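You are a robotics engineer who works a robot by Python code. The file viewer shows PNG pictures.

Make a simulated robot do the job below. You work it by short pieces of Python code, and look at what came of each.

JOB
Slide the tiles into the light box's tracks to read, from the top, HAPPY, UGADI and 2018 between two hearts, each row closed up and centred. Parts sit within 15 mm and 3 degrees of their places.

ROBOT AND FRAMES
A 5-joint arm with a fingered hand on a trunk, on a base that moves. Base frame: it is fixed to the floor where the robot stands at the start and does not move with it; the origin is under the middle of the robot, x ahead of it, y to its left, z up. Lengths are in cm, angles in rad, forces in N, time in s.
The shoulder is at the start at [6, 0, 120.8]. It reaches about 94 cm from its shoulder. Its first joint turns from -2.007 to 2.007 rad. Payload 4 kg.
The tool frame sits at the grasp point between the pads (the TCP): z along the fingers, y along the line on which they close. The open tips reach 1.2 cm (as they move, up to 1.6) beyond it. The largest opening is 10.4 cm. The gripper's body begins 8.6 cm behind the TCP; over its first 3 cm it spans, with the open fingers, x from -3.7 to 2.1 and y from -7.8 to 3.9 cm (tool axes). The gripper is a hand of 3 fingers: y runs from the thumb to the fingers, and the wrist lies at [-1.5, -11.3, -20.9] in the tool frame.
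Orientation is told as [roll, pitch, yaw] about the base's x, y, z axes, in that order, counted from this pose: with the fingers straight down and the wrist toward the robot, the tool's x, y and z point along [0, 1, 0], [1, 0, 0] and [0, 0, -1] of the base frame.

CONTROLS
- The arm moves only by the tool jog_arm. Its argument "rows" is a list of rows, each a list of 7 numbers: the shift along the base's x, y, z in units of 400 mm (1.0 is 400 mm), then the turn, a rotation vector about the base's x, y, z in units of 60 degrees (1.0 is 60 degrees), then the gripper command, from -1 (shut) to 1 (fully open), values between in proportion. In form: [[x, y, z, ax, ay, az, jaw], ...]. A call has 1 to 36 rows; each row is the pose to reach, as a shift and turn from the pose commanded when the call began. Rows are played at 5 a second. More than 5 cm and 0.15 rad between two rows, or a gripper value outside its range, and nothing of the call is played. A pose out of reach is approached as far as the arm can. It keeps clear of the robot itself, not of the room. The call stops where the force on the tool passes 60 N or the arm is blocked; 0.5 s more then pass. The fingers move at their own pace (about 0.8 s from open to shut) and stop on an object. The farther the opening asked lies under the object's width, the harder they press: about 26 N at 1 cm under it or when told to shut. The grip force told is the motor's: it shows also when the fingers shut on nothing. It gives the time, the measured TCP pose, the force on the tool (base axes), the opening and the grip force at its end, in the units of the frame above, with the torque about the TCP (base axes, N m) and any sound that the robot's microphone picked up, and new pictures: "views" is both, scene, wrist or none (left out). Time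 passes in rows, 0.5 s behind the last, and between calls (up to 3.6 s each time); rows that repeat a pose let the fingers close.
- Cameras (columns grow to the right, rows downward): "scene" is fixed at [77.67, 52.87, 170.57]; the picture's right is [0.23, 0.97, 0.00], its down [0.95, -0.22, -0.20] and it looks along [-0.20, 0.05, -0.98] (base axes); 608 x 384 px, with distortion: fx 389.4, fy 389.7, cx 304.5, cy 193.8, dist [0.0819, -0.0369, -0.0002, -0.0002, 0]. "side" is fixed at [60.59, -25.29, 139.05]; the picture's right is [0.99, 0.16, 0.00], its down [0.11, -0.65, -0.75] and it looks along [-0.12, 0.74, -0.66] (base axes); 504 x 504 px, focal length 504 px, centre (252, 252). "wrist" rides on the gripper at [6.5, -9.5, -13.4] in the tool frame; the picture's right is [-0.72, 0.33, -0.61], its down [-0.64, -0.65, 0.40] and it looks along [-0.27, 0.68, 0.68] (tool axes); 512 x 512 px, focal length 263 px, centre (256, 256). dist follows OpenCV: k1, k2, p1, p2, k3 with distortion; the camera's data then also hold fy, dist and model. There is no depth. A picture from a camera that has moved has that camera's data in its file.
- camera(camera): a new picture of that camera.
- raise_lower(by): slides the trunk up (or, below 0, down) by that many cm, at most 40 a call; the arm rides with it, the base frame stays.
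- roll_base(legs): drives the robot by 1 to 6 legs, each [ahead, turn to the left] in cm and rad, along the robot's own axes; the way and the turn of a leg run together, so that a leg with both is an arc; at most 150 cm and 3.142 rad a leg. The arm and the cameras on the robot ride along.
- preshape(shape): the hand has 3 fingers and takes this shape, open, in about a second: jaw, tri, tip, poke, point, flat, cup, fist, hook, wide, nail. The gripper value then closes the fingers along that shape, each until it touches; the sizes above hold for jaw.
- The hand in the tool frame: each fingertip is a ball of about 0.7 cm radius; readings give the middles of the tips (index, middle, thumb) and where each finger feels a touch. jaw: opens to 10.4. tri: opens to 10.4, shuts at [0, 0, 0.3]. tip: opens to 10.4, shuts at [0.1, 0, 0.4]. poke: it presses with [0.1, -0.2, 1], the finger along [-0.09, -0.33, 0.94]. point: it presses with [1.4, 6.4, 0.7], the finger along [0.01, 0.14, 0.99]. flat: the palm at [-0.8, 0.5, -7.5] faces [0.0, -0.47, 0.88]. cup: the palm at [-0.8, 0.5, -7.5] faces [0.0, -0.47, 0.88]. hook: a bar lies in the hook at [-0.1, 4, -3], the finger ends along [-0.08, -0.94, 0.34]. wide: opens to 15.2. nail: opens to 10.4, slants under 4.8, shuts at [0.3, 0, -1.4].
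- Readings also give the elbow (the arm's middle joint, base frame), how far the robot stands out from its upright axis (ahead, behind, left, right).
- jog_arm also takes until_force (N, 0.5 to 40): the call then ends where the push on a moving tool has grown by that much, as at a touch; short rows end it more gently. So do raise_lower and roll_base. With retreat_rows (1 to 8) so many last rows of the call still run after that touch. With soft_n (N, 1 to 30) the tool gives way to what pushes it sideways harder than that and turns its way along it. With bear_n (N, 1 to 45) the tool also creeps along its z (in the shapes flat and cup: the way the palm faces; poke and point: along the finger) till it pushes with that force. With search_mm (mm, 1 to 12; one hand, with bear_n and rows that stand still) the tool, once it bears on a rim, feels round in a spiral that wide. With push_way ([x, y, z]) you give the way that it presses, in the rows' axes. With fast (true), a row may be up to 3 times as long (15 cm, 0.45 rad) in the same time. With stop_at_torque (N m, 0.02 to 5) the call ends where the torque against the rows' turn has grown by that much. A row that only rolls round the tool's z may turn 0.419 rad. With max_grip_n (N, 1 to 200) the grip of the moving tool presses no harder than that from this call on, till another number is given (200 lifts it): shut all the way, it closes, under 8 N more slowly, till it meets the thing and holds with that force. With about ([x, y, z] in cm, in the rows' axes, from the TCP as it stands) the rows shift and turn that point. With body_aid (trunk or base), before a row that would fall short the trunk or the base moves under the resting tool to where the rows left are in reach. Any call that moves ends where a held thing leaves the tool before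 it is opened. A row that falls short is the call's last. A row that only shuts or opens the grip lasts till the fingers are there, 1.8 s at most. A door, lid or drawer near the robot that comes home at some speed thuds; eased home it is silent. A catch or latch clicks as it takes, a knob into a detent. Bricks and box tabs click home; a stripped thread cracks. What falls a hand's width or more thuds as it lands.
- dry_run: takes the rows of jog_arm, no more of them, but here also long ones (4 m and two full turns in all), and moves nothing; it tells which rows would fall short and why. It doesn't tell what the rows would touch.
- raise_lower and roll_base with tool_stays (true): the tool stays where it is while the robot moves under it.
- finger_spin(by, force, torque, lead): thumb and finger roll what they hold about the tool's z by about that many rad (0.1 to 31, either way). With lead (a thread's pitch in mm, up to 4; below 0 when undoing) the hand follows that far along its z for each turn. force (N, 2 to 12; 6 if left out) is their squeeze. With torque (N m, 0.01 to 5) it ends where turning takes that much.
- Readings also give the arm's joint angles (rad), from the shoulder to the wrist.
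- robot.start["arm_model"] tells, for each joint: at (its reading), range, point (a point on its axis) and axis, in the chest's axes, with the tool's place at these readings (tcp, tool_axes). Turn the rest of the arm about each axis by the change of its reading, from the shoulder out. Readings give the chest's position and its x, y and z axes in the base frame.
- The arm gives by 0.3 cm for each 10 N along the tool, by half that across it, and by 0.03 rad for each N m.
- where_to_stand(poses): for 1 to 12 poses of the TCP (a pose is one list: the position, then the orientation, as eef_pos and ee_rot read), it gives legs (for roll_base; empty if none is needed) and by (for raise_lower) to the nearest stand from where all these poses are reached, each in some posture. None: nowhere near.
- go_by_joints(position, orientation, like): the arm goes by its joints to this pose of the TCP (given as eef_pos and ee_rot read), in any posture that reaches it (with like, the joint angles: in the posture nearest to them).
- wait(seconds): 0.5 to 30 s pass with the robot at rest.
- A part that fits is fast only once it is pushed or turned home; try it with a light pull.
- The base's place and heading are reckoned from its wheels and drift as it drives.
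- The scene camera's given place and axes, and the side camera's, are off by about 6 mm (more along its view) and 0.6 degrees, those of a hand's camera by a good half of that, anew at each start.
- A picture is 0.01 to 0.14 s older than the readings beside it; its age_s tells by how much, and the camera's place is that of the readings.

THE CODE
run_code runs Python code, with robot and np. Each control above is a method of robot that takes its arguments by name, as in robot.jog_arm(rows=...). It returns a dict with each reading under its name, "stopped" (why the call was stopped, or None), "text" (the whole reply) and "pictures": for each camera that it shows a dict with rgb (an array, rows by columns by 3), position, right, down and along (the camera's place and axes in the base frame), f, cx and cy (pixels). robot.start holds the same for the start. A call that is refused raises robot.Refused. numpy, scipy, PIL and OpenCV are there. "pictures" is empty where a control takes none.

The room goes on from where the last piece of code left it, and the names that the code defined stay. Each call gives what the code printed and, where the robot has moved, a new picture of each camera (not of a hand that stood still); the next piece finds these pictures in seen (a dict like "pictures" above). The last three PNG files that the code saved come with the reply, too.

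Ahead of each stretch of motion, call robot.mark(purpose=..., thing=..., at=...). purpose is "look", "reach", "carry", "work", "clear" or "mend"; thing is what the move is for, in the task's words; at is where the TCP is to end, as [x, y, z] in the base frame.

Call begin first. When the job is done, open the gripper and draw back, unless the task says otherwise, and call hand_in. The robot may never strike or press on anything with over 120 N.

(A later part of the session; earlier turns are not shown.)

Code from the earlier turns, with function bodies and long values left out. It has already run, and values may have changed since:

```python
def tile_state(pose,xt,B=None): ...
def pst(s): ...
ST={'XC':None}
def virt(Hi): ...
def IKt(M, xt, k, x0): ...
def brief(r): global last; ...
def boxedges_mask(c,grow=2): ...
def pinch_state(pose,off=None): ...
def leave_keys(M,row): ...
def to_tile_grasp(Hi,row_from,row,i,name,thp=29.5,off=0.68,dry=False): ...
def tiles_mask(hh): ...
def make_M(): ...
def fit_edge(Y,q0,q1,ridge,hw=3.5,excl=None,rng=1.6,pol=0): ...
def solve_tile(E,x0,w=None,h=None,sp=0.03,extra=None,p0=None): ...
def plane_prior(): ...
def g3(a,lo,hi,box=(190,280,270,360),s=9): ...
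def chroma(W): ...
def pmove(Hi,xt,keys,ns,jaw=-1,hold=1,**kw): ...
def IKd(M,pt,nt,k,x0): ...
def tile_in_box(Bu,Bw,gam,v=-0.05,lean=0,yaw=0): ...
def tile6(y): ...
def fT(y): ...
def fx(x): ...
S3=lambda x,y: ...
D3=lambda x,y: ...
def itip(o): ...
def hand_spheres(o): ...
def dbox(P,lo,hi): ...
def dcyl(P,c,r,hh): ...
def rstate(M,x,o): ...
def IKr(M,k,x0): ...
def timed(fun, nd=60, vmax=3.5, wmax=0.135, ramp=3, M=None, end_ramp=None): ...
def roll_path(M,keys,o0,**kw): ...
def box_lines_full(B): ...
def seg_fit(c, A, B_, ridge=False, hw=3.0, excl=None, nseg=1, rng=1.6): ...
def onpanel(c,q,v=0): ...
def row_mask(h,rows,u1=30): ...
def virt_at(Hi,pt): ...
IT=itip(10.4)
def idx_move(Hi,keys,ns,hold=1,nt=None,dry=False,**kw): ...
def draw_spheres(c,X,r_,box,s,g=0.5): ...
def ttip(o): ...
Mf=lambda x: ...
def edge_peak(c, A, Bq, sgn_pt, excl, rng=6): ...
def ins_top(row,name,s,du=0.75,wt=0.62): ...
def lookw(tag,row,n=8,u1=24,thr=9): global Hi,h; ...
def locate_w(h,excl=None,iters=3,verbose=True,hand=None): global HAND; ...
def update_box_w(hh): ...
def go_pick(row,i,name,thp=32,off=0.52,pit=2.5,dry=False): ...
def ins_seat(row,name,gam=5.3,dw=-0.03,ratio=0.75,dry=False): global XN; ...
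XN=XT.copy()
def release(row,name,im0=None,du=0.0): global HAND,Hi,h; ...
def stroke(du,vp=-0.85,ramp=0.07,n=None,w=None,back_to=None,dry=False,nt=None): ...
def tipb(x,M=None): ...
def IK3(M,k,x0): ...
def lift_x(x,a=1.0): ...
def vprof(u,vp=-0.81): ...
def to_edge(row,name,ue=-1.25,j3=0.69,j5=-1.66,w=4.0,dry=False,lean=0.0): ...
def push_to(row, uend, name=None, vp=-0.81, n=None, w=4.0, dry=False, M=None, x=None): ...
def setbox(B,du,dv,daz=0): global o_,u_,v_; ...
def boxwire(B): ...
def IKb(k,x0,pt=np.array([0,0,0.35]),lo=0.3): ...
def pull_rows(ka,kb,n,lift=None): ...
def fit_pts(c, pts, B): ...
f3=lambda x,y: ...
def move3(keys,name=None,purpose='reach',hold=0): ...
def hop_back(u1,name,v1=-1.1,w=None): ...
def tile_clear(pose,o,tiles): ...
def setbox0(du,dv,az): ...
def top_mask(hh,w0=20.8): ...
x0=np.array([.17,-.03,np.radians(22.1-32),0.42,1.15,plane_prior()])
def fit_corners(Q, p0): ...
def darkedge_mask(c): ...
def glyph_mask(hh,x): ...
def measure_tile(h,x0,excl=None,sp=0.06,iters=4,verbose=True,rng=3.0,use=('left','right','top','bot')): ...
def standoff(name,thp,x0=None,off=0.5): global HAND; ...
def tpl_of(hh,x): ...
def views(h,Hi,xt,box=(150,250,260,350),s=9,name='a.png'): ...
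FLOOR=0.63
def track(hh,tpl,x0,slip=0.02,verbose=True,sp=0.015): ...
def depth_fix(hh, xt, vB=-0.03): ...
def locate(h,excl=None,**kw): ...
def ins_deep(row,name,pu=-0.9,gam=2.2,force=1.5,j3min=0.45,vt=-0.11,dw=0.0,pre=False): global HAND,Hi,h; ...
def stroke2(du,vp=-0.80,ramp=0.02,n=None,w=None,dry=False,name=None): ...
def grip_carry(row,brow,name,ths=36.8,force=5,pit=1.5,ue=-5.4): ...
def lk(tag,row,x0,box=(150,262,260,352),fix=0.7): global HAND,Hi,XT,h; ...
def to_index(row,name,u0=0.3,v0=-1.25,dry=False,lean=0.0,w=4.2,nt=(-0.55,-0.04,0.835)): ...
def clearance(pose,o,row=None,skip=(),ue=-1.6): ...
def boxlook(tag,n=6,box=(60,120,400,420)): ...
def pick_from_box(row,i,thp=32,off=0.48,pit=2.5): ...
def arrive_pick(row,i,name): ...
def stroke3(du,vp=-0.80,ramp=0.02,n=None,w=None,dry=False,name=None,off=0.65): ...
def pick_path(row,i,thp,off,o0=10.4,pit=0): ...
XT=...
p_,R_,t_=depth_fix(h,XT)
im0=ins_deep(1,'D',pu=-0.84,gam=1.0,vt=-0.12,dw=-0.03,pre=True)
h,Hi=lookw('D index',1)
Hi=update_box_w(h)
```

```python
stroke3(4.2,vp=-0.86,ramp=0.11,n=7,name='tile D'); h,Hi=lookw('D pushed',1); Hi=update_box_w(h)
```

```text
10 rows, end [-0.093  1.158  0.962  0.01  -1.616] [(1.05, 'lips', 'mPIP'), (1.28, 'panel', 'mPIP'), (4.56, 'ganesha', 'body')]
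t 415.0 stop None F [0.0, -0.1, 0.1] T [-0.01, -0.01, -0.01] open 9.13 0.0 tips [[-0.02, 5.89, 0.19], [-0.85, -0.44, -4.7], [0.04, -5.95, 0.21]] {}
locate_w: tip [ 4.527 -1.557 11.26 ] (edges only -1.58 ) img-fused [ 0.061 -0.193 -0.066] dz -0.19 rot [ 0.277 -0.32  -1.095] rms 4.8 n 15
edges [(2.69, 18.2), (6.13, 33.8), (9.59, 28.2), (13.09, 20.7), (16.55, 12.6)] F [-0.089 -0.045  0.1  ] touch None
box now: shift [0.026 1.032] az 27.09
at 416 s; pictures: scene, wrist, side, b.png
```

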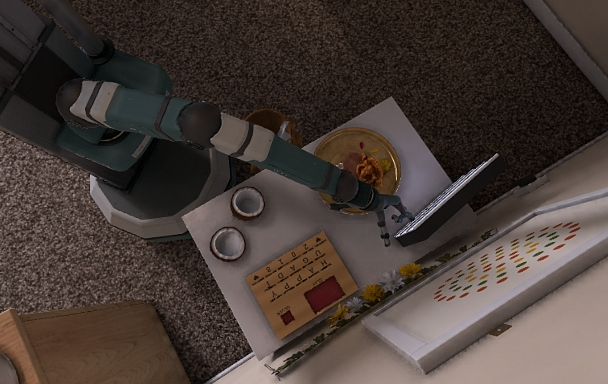

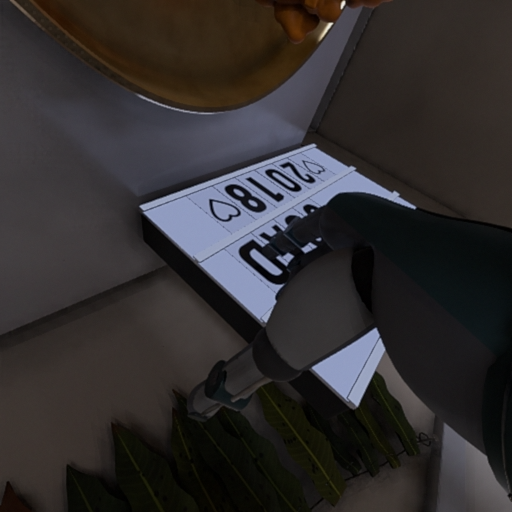

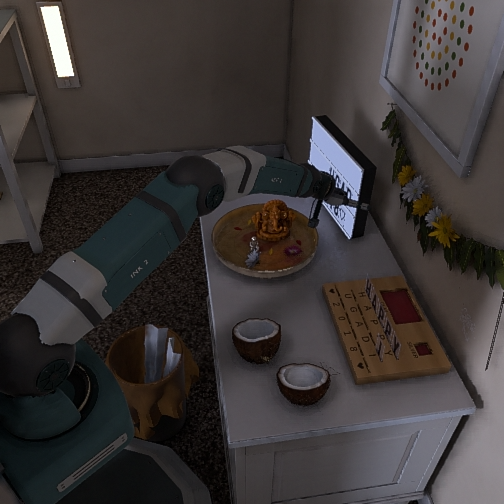

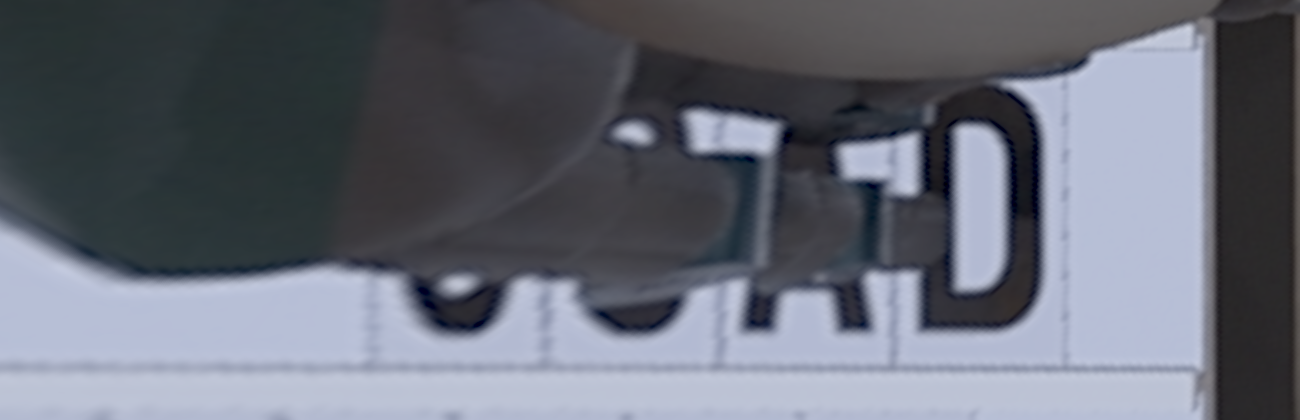

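```python
hp=go_pick(1,4,'tile I',thp=32,off=0.45,pit=2.5)
```

```text
26 rows; least clearance [(1.87, 'panel', 'itip'), (2.28, 'panel', 'itip'), (2.55, 'panel', 'itip')] first [-0.327 -0.521  0.073]
t 421.4 stop None F [0.5, -0.9, 0.7] T [-0.01, -0.01, 0.0] open 1.38 0.0 tips [[-0.04, 1.51, 0.41], [-0.85, -0.44, -4.7], [0.01, -1.56, 0.29]] {}
  measured-planned [ 0.077 -0.103 -0.013 -0.491 -0.061  0.295]
  pinch [ 86.77   16.234  57.322  31.902   2.416 -25.344]
at 421 s; pictures: scene, wrist, side, a.png
```

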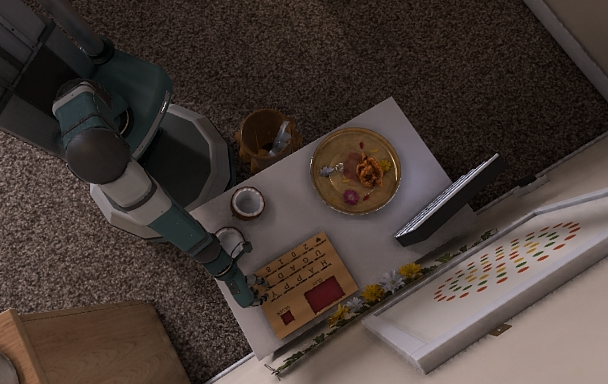

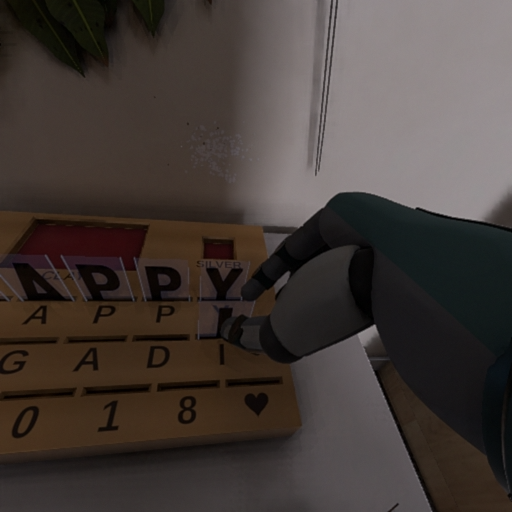

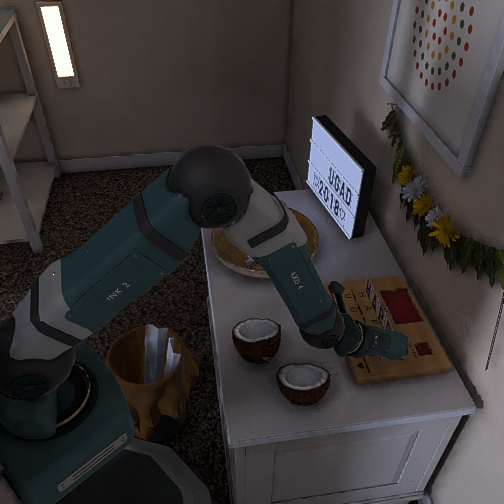

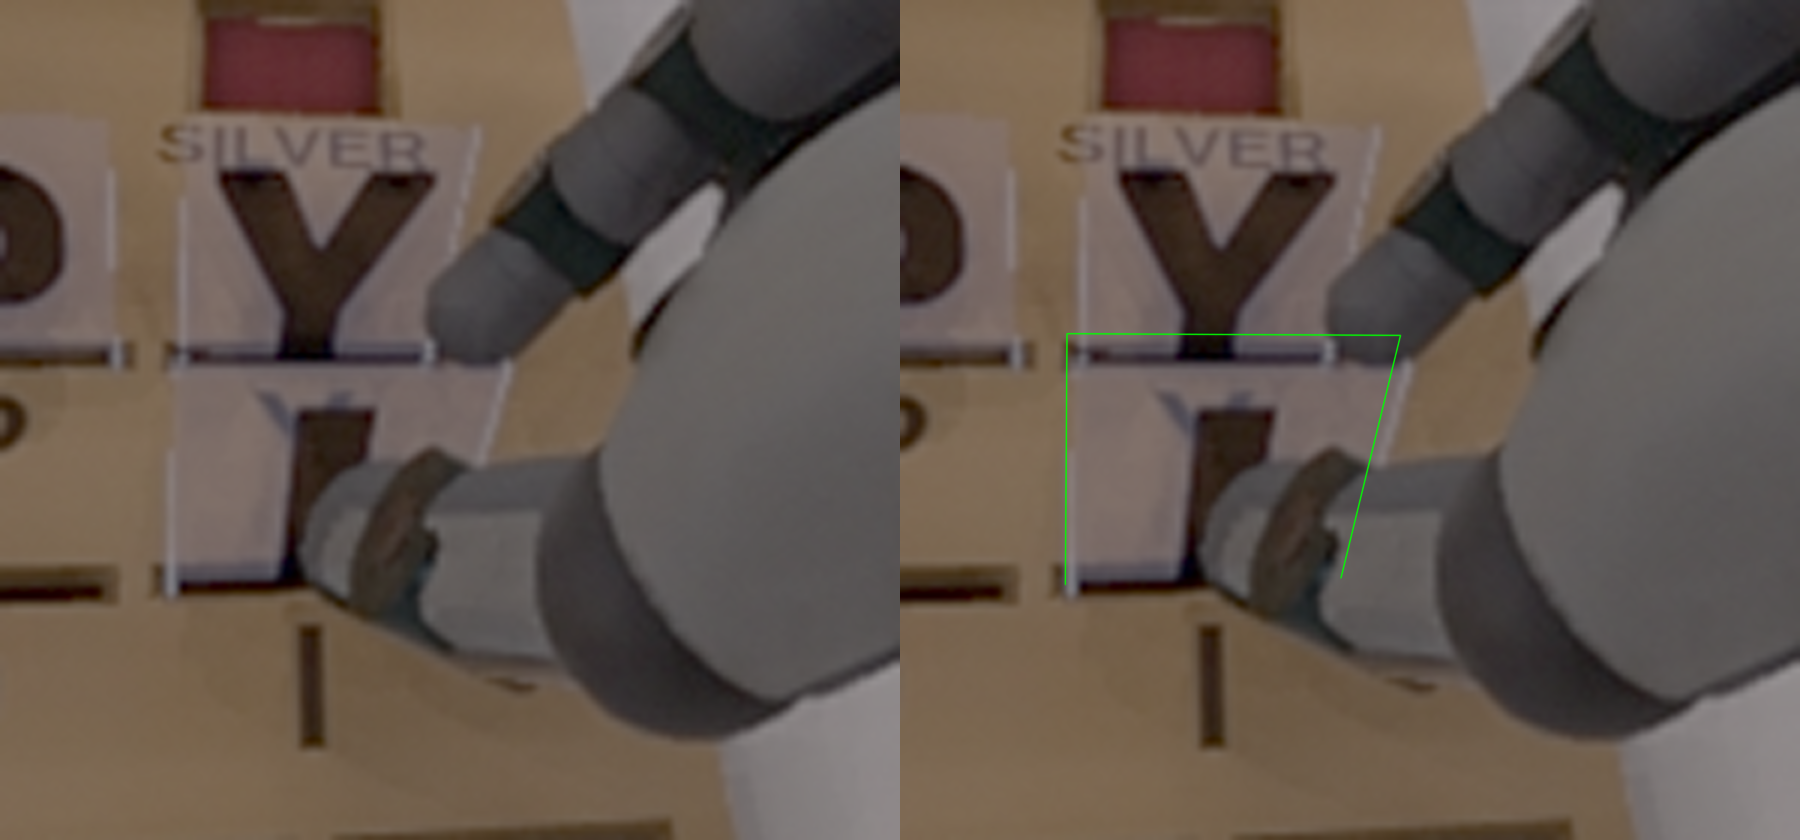

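```python
if grip_carry(1,1,'tile I'):
    hs,Hi,XT,TPL=standoff('I',32,off=0.5)
```

```text
21 rows; clearance [(1.59, 'flower', 'body'), (1.63, 'flower', 'body')]
t 423.1 stop None F [-0.1, -0.5, -0.4] T [-0.02, -0.02, -0.01] open 0.01 4.9 tips [[0.08, 0.41, 0.37], [-0.86, -0.45, -5.17], [-0.02, -0.72, 0.24]] {'mean force': [0.06, -0.13, 0.0], 'touch': [[-0.01, 0.0, 0.33], None, [0.14, -0.17, 0.57]]}
t 427.6 stop None F [0.8, -0.2, -0.8] T [-0.01, -0.01, -0.06] open 0.01 4.9 tips [[0.23, 0.3, 0.49], [-0.88, -0.33, -5.71], [0.01, -0.85, 0.37]] {'touch': [[0.09, -0.1, 0.41], None, [0.09, -0.24, 0.38]]}
locate: rms 5.2 pinch in box [-5.265 -1.126 13.915] img-fused [ 0.042 -0.161  0.028] rot [ 0.071 -0.097 -0.213]
  measured-planned [ 0.005 -0.054 -0.017 -0.369  0.086  0.24 ]
box now: shift [-0.02   1.017] az 27.3
tile: ypr [ 10.453   0.34  -12.624] grip [ 0.195  1.531 -0.254] prior -0.061 chi2 30.9 sd [0.404 0.191] 0.048 edge sd {'left': 0.26, 'right': 0.3, 'top': 0.28, 'bot': 0.09}
pinch [ -5.15   -1.266  13.724  36.919   1.716 -13.343]
  T [-2.001 -1.218 15.308]  B [-1.885 -0.677  8.691]  BR [-5.3  -0.87  8.62]  TR [-5.42 -1.41 15.23]  P [-5.194 -1.272 13.711]  gamma 1.27  yaw -3.17  pitch 4.61
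at 428 s; pictures: scene, wrist, side, a.png
```

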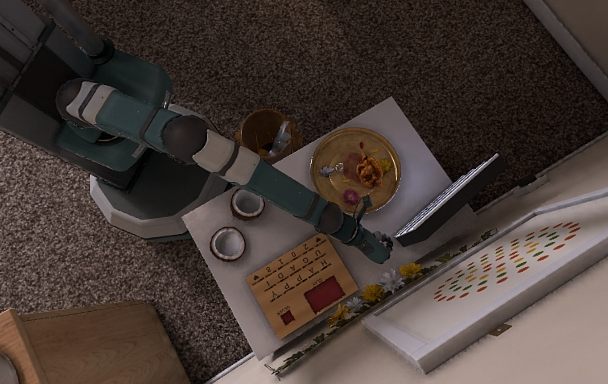

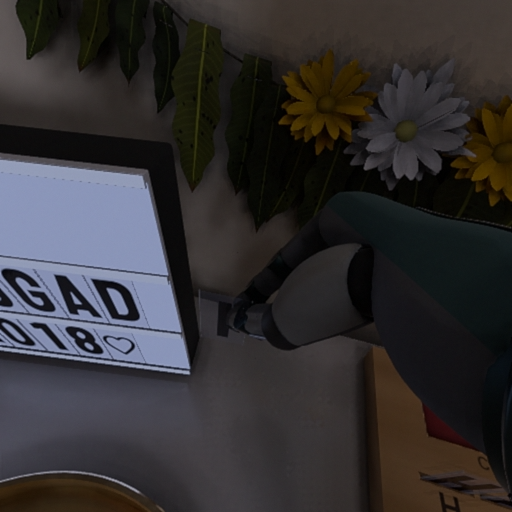

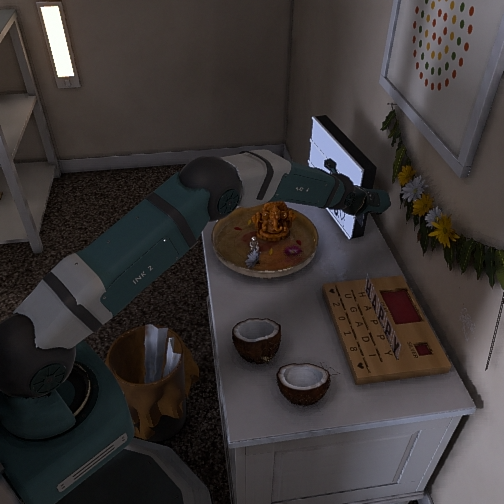

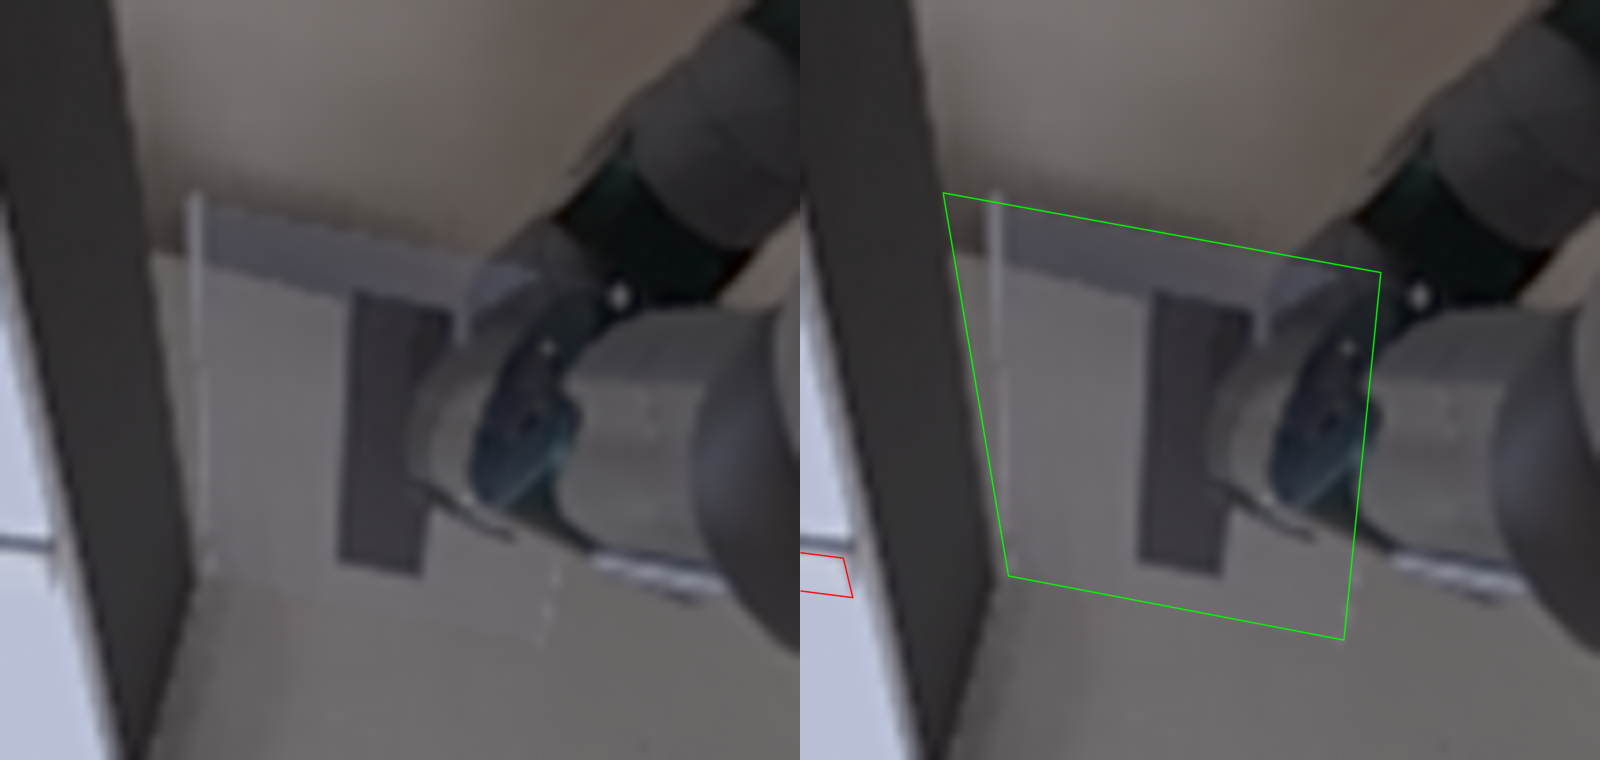

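```python
def refit(hh,corners,org=(175,265),sc=8):
    global XT,TPL,x0
    Q=np.array(corners,float)/sc+np.array(org)-0.5; p0=plane_prior(); x0=np.array([.2,-.07,-.16,0.5,1.2,p0])
    xi,r=fit_corners(Q,p0); print('init',np.degrees(xi[:3]),xi[3:],r); xi[5]=p0
    x,E=measure_tile(hh,xi,boxedges_mask(hh['wi'],2),sp=0.06,rng=1.2,iters=4); hh['xt']=x; hh['E']=E
    pst(tile_state(Hi,x)); views(hh,Hi,x,(175,265,275,360),8); XT=x; TPL=tpl_of(hh,x)
refit(hs,[(196,200),(212,578),(543,640),(622,285)])
```

```text
init [11.41  -0.334 -9.561] [ 0.422  1.166 -0.032] [-0.698  0.164 -0.094 -0.444  0.136  0.502  0.624  0.004  0.592]
tile: ypr [11.287 -0.203 -9.433] grip [ 0.453  1.173 -0.074] prior -0.061 chi2 2.0 sd [0.316 0.154] 0.043 edge sd {'left': 0.12, 'right': 0.28, 'top': 0.09, 'bot': 0.09}
  T [-2.334 -1.08  15.119]  B [-1.847 -0.565  8.517]  BR [-5.25 -0.68  8.26]  TR [-5.74 -1.2  14.86]  P [-5.205 -1.092 13.726]  gamma 4.38  yaw -2.0  pitch 4.28
at 428 s; pictures: a.png
```

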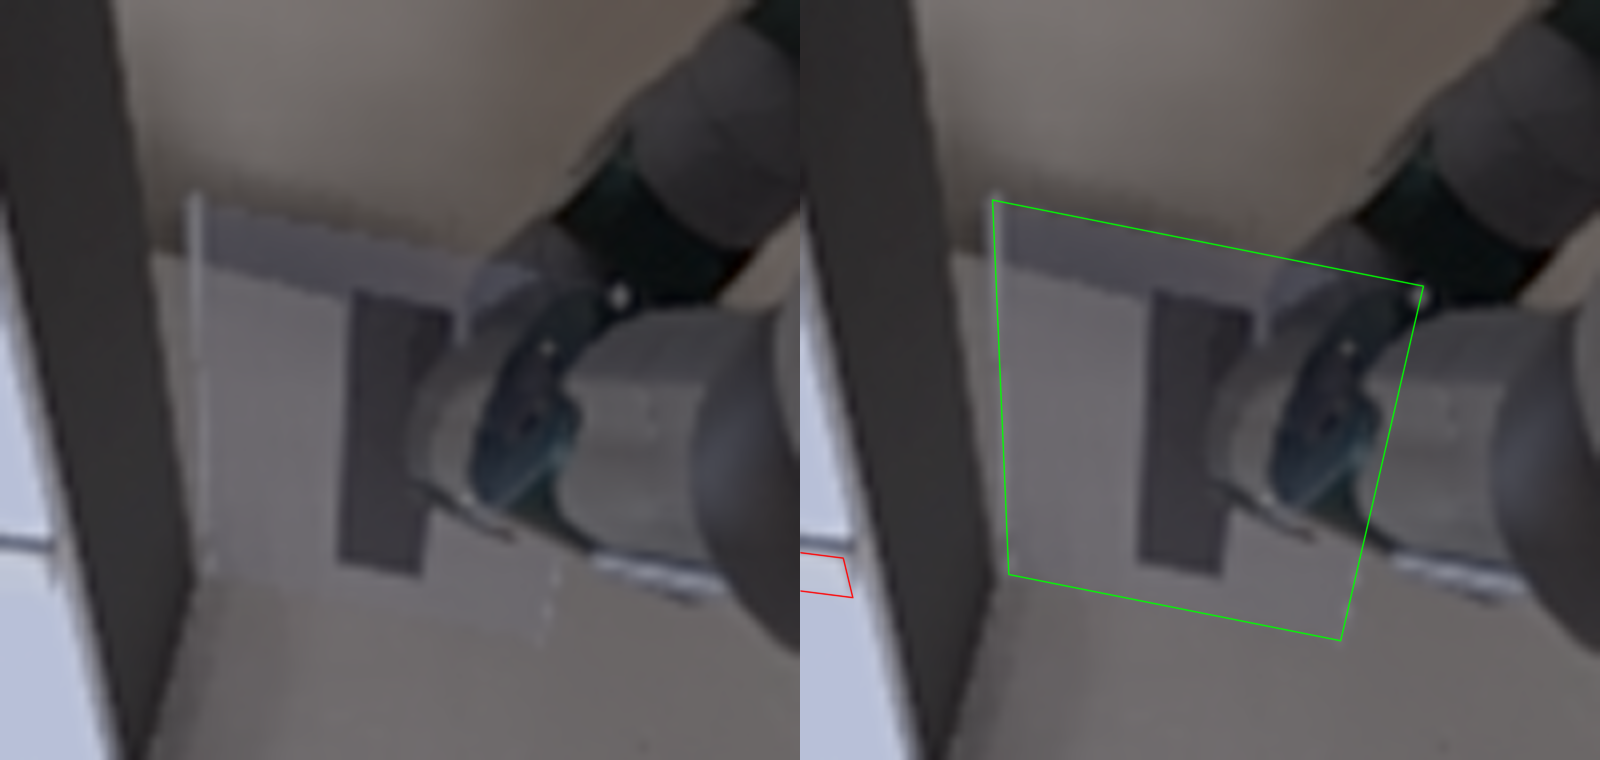

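```python
def seat_check(row,gam=5.3,dw=0.03,ratio=0.75):
    z=7.16*row+FLOOR; M=virt(Hi); pn=0
    for it in range(6):
        x=IKt(M,XT,np.array([0.3,-0.1,z,-0.1-6.6*np.radians(pn),gam]),ST['XC']); s=tile_state(M(x),XT); pn=0.4*pn+0.6*max(0,-ratio*s['yaw'])
    print(x,'yaw',s['yaw'],'pn',pn,pinch_state(M(x)),clearance(M(x),0)[:4])
seat_check(1)
ins_seat(1,'I',dw=0.03,dry=True)
```

```text
[0.025 1.169 0.879 0.222 0.924] yaw -2.756440193168 pn 2.0672384405909936 [ -3.2    -0.166  12.955  37.342  -0.9   -13.898] [(1.72, 'flower', 'body'), (2.4, 'panel', 'ttip'), (2.61, 'lips', 'ttip'), (2.96, 'leaves', 'mPIP')]
natural yaw -2.8 pitch 2.1, press to B.v 0.26 hand [ 37.342  -0.9   -13.898] j3 0.8785133187161415
  T [-1.101 -0.598 14.898]  B [-0.5  -0.36  8.29]  BR [-3.9  -0.55  7.97]  TR [-4.5  -0.79 14.58]  P [-3.945 -0.721 13.456]  gamma 5.3  yaw -3.19  pitch 1.75
[0.032 1.134 0.933 0.204 0.925] [12.749 37.654 -1.141]
  T [-0.402 -0.488 14.828]  B [ 0.2  -0.25  8.22]  BR [-3.2  -0.42  7.9 ]  TR [-3.8  -0.65 14.51]  P [-3.247 -0.59  13.386]  gamma 5.3  yaw -2.77  pitch 1.79
[0.025 1.154 0.896 0.22  0.924] [13.161 37.663 -1.102]
  T [-0.302  0.026 14.798]  B [0.3   0.264 8.19 ]  BR [-3.1   0.09  7.87]  TR [-3.7  -0.15 14.48]  P [-3.147 -0.081 13.356]  gamma 5.3  yaw -2.87  pitch 1.78
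[0.027 1.177 0.852 0.242 0.924] [13.07  37.661 -1.11 ]
  T [-0.272  0.026 14.458]  B [0.33  0.264 7.85 ]  BR [-3.07  0.09  7.53]  TR [-3.67 -0.14 14.14]  P [-3.117 -0.08  13.016]  gamma 5.3  yaw -2.85  pitch 1.79
[0.026 1.183 0.849 0.238 0.924] [13.089 37.661 -1.109]
every row is in reach
fingertips at the last pose, as now bent (base frame): [[72.8, 81.2, 63.9], [73.4, 76.6, 68.1], [71.8, 80.7, 63.9]]
at 428 s; pictures: scene, wrist, side
```

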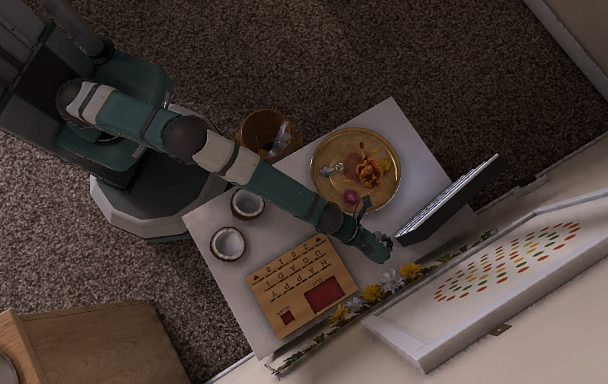

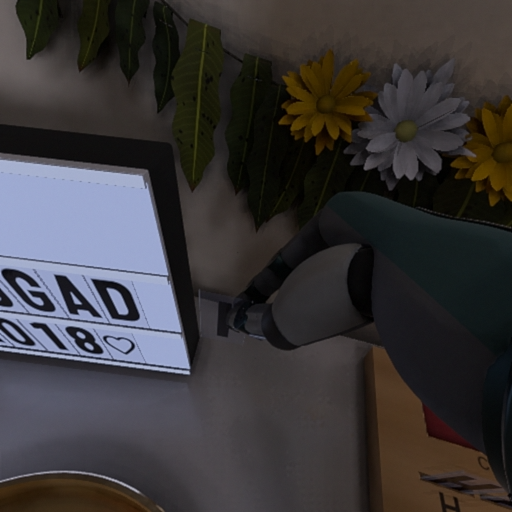

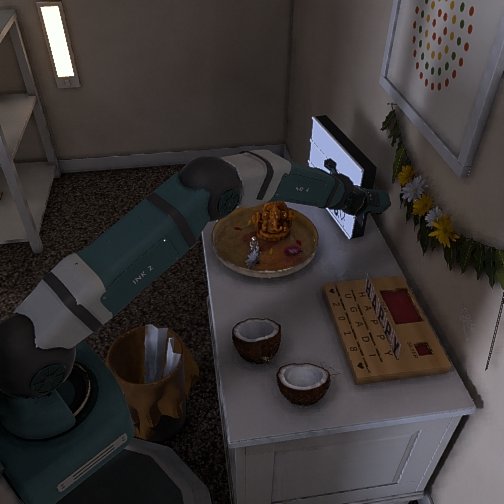

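```python
s=ins_seat(1,'I',dw=0.03)
```

```text
natural yaw -2.8 pitch 2.1, press to B.v 0.26 hand [ 37.342  -0.9   -13.898] j3 0.8785133187161415
t 429.7 stop None F [0.1, -0.4, -0.2] T [0.03, -0.01, 0.02] open 0.01 4.9 tips [[0.23, 0.3, 0.49], [-0.88, -0.33, -5.71], [0.01, -0.85, 0.37]] {'touch': [[0.09, -0.17, 0.24], None, [0.06, -0.28, 0.38]]}
planned:
  T [-0.272  0.026 14.458]  B [0.33  0.264 7.85 ]  BR [-3.07  0.09  7.53]  TR [-3.67 -0.14 14.14]  P [-3.117 -0.08  13.016]  gamma 5.3  yaw -2.85  pitch 1.79
locate: rms 5.8 pinch in box [-3.15  -0.038 13.302] img-fused [ 0.005 -0.151  0.048] rot [ 0.039 -0.08  -0.035]
track: ypr [13.077 -2.466 -8.988] grip [ 0.454  1.169 -0.077] n 38 / 81 rms px 0.18 [('left', 1, [-0.2, 0.1]), ('left', 5, [-0.9, 0.2]), ('right', 0, [0.1, -0.1]), ('top', 0, [-0.2, -0.0]), ('top', 5, [-0.3, 0.0]), ('bot', 0, [-0.1, -0.0]), ('bot', 5, [0.2, -0.2])]
  deflection 0.30, ray shift for flush -0.15
  T [-0.297 -0.016  7.505]  B [ 0.374 -0.011  0.899]  P [-3.129 -0.063  6.042]  gamma 5.8  yaw -0.93  pitch -0.05
  natural:
  T [-0.285  0.058  7.489]  B [0.331 0.288 0.881]  P [-3.126 -0.06   6.04 ]  gamma 5.43  yaw -3.07  pitch 1.68
  wb0 0.861 natural 0.850 F [-0.401 -0.095 -0.2  ] hand [ 37.445  -1.034 -14.202]
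at 430 s; pictures: scene, wrist, side, a.png
```

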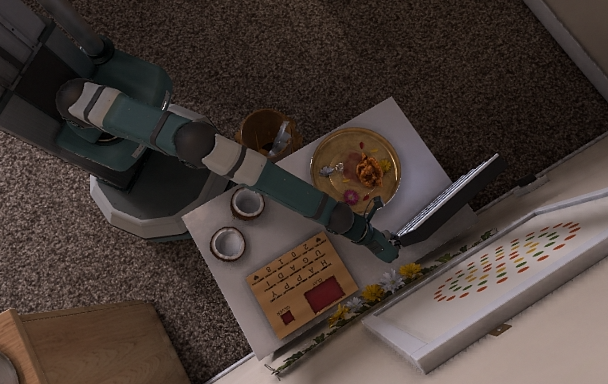

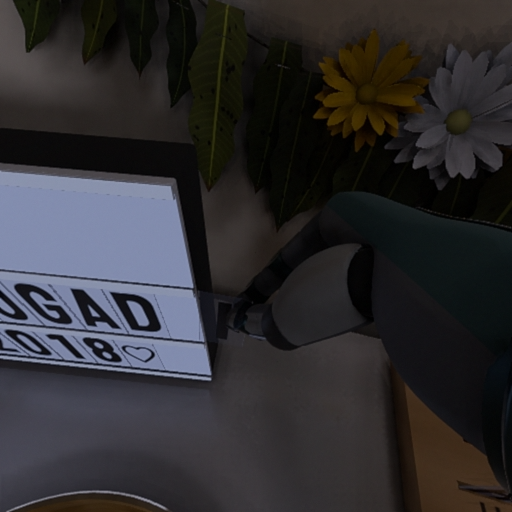

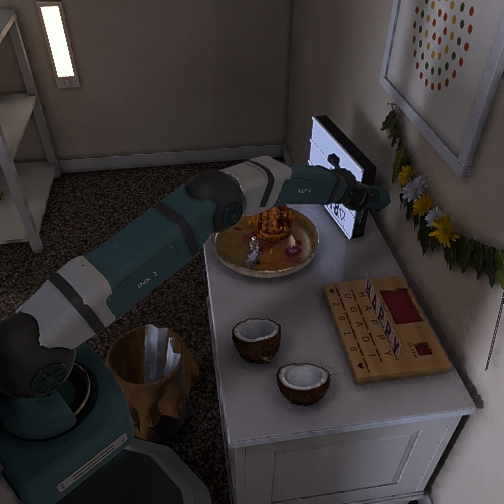

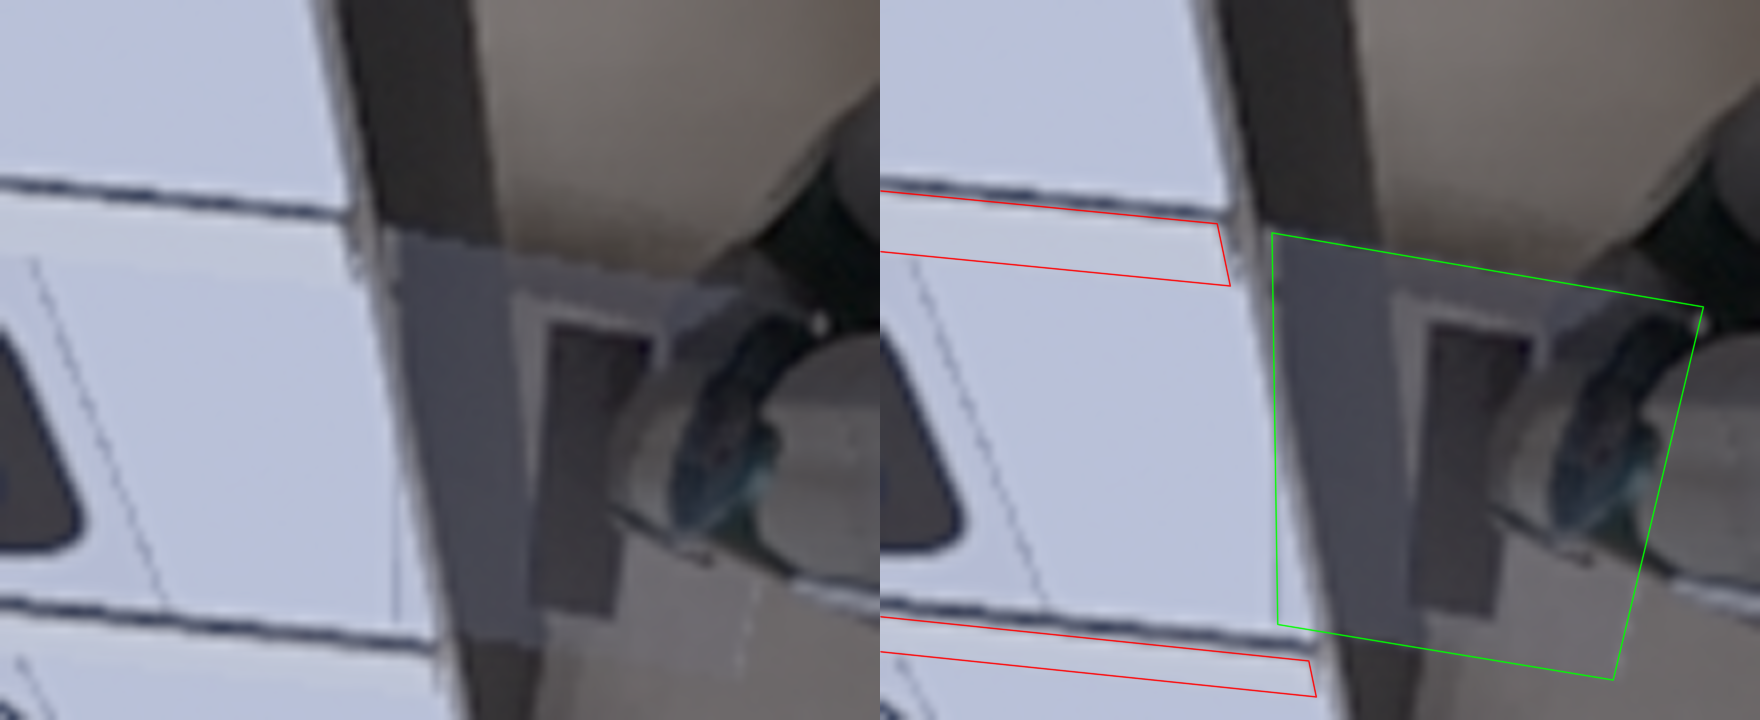

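```python
s=ins_top(1,'I',s,wt=0.65)
```

```text
t 431.5 stop None F [0.3, 0.2, 1.6] T [-0.04, 0.01, 0.0] open 0.01 4.5 tips [[0.23, 0.3, 0.49], [-0.88, -0.33, -5.71], [0.01, -0.85, 0.37]] {'touch': [[0.09, -0.09, 0.31], None, [0.04, -0.28, 0.4]]}
planned P: [ -2.379  -0.06   13.037  37.445  -1.034 -13.742]
locate: rms 7.4 pinch in box [-2.467 -0.036 13.184] img-fused [ 0.033 -0.062  0.088] rot [ 0.038 -0.063 -0.093]
track: ypr [ 12.674  -2.282 -11.847] grip [ 0.437  1.184 -0.066] n 51 / 81 rms px 0.31 [('left', 1, [-0.1, -0.0]), ('top', 0, [-0.0, -0.1]), ('top', 5, [-0.1, 0.1]), ('bot', 0, [0.1, 0.0]), ('bot', 5, [-0.0, 0.1])]
  deflection 0.26, ray shift for flush -0.18
  T [ 0.465 -0.015  7.274]  B [ 0.802 -0.007  0.642]  P [-2.454 -0.058  5.94 ]  gamma 2.91  yaw -0.84  pitch 0.03
  natural:
  T [0.391 0.028 7.384]  B [1.004 0.251 0.776]  P [-2.452 -0.065  5.938]  gamma 5.38  yaw -2.55  pitch 1.68
  wb0 0.601 natural 0.681 F [0.04  0.358 1.6  ] hand [ 37.402  -1.024 -13.676]
at 432 s; pictures: scene, wrist, side, a.png
```

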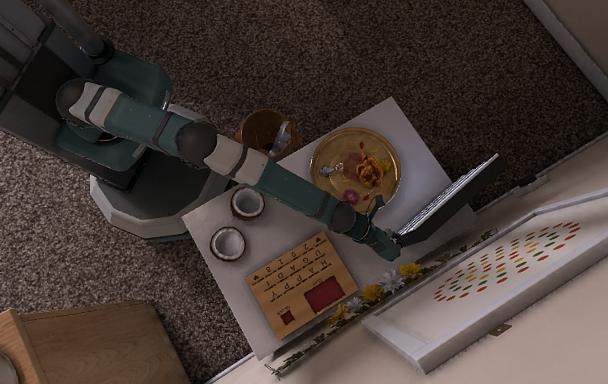

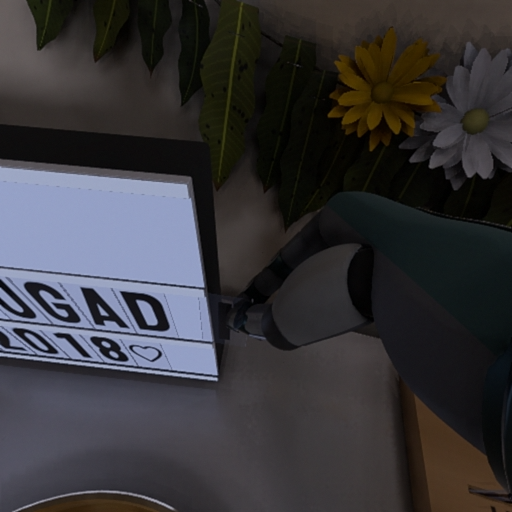

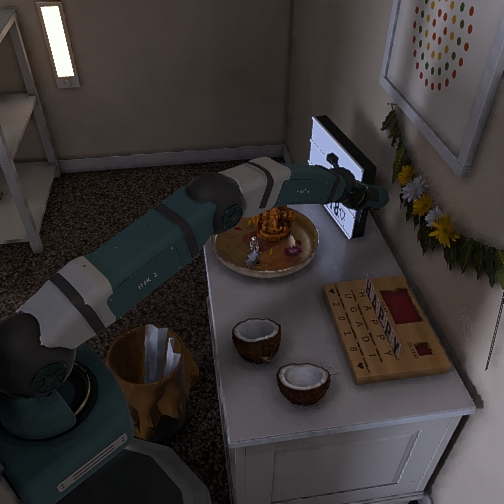

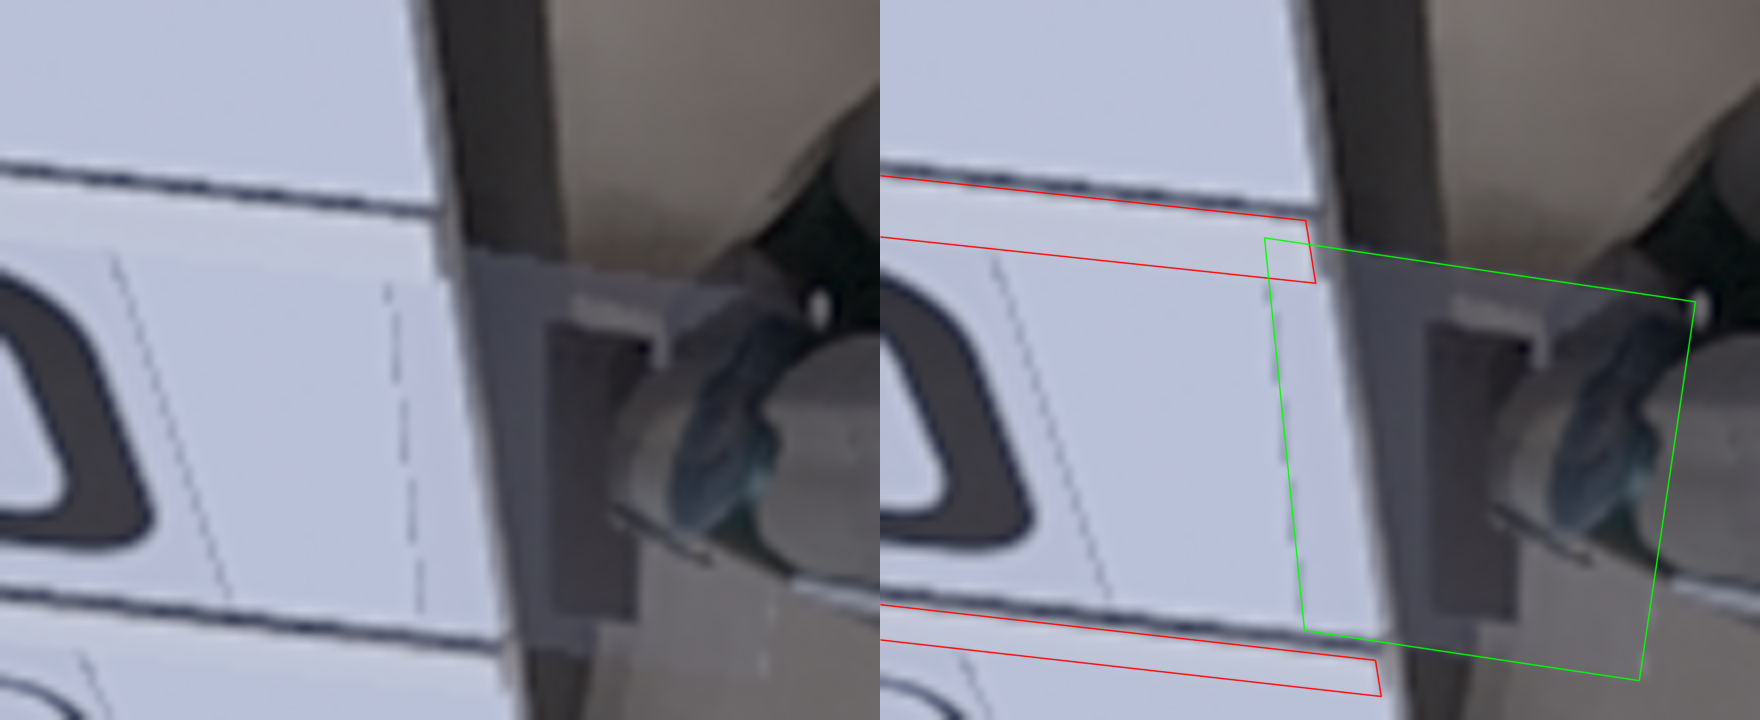

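```python
XN=XN.copy(); XN[2]=0.5*(XN[2]+XT[2])
im0=ins_deep(1,'I',pu=-0.84,gam=1.0,vt=-0.16,dw=-0.04)
```

```text
pitch -1.0240557147550085 -> -1.0240557147550085 raise 0.004342414745179823
t 433.0 stop None F [-0.5, 0.0, -0.1] T [0.0, 0.02, 0.0] open 0.01 1.5 tips [[0.23, 0.3, 0.49], [-0.89, -0.44, -5.09], [0.02, -0.93, 0.34]] {'touch': [[0.14, -0.1, 0.39], None, [0.07, -0.23, 0.33]]}
planned P: [ -0.84   -0.16   13.253  34.225  -1.024 -10.517]
locate: rms 6.9 pinch in box [-0.866  0.036 13.171] img-fused [ 0.058 -0.018  0.054] rot [ 0.036 -0.052 -0.08 ]
P [ -0.836   0.059   5.815  34.319  -1.279 -10.801] index [-0.756  0.424 12.983] F [ 0.229 -0.444 -0.1  ]
at 433 s; pictures: scene, wrist, side, b.png
```

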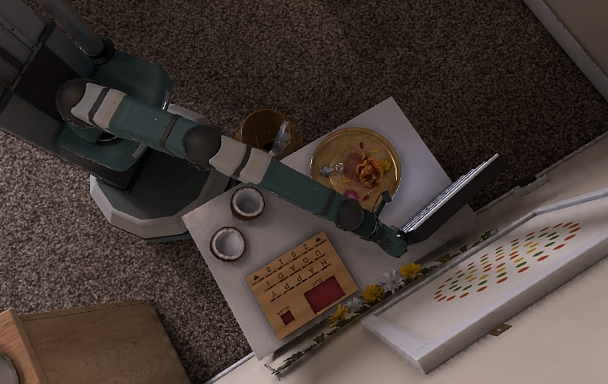

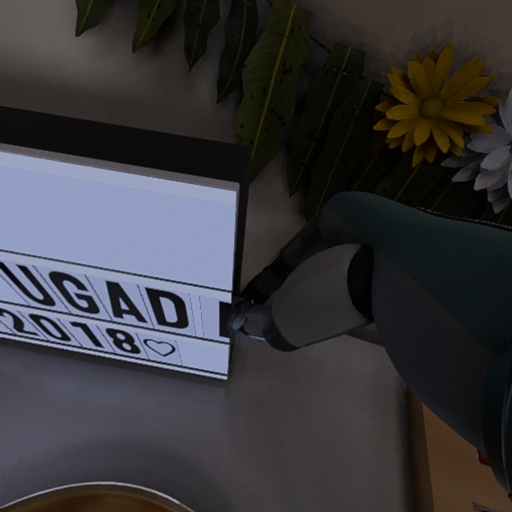

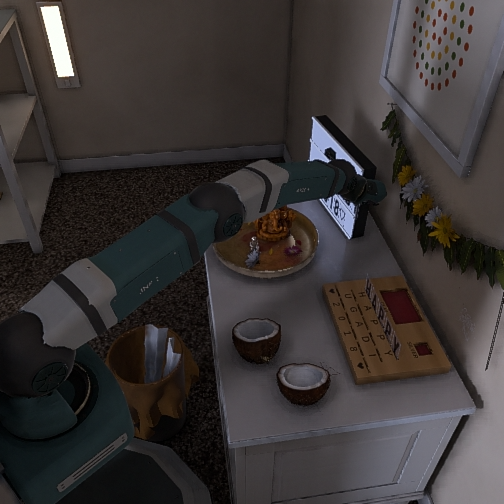

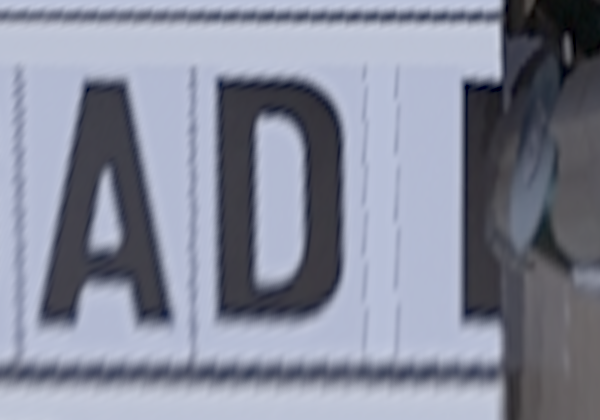

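```python
release(1,'tile I',im0,du=0.0)
```

```text
t 434.1 stop None F [-0.3, -0.6, -0.8] T [0.01, 0.01, -0.02] open 0.88 0.1 tips [[0.09, 1.07, 0.44], [-0.89, -0.42, -4.74], [0.06, -1.16, 0.3]] {'mean force': [0.02, -0.05, 0.85]}
locate: rms 6.7 pinch in box [-0.852  0.026 13.139] img-fused [ 0.102 -0.065  0.063] rot [ 0.036 -0.039 -0.074]
[ -0.835   0.121  12.941  34.379  -1.208 -10.786]
at 434 s; pictures: scene, wrist, side, b.png
```

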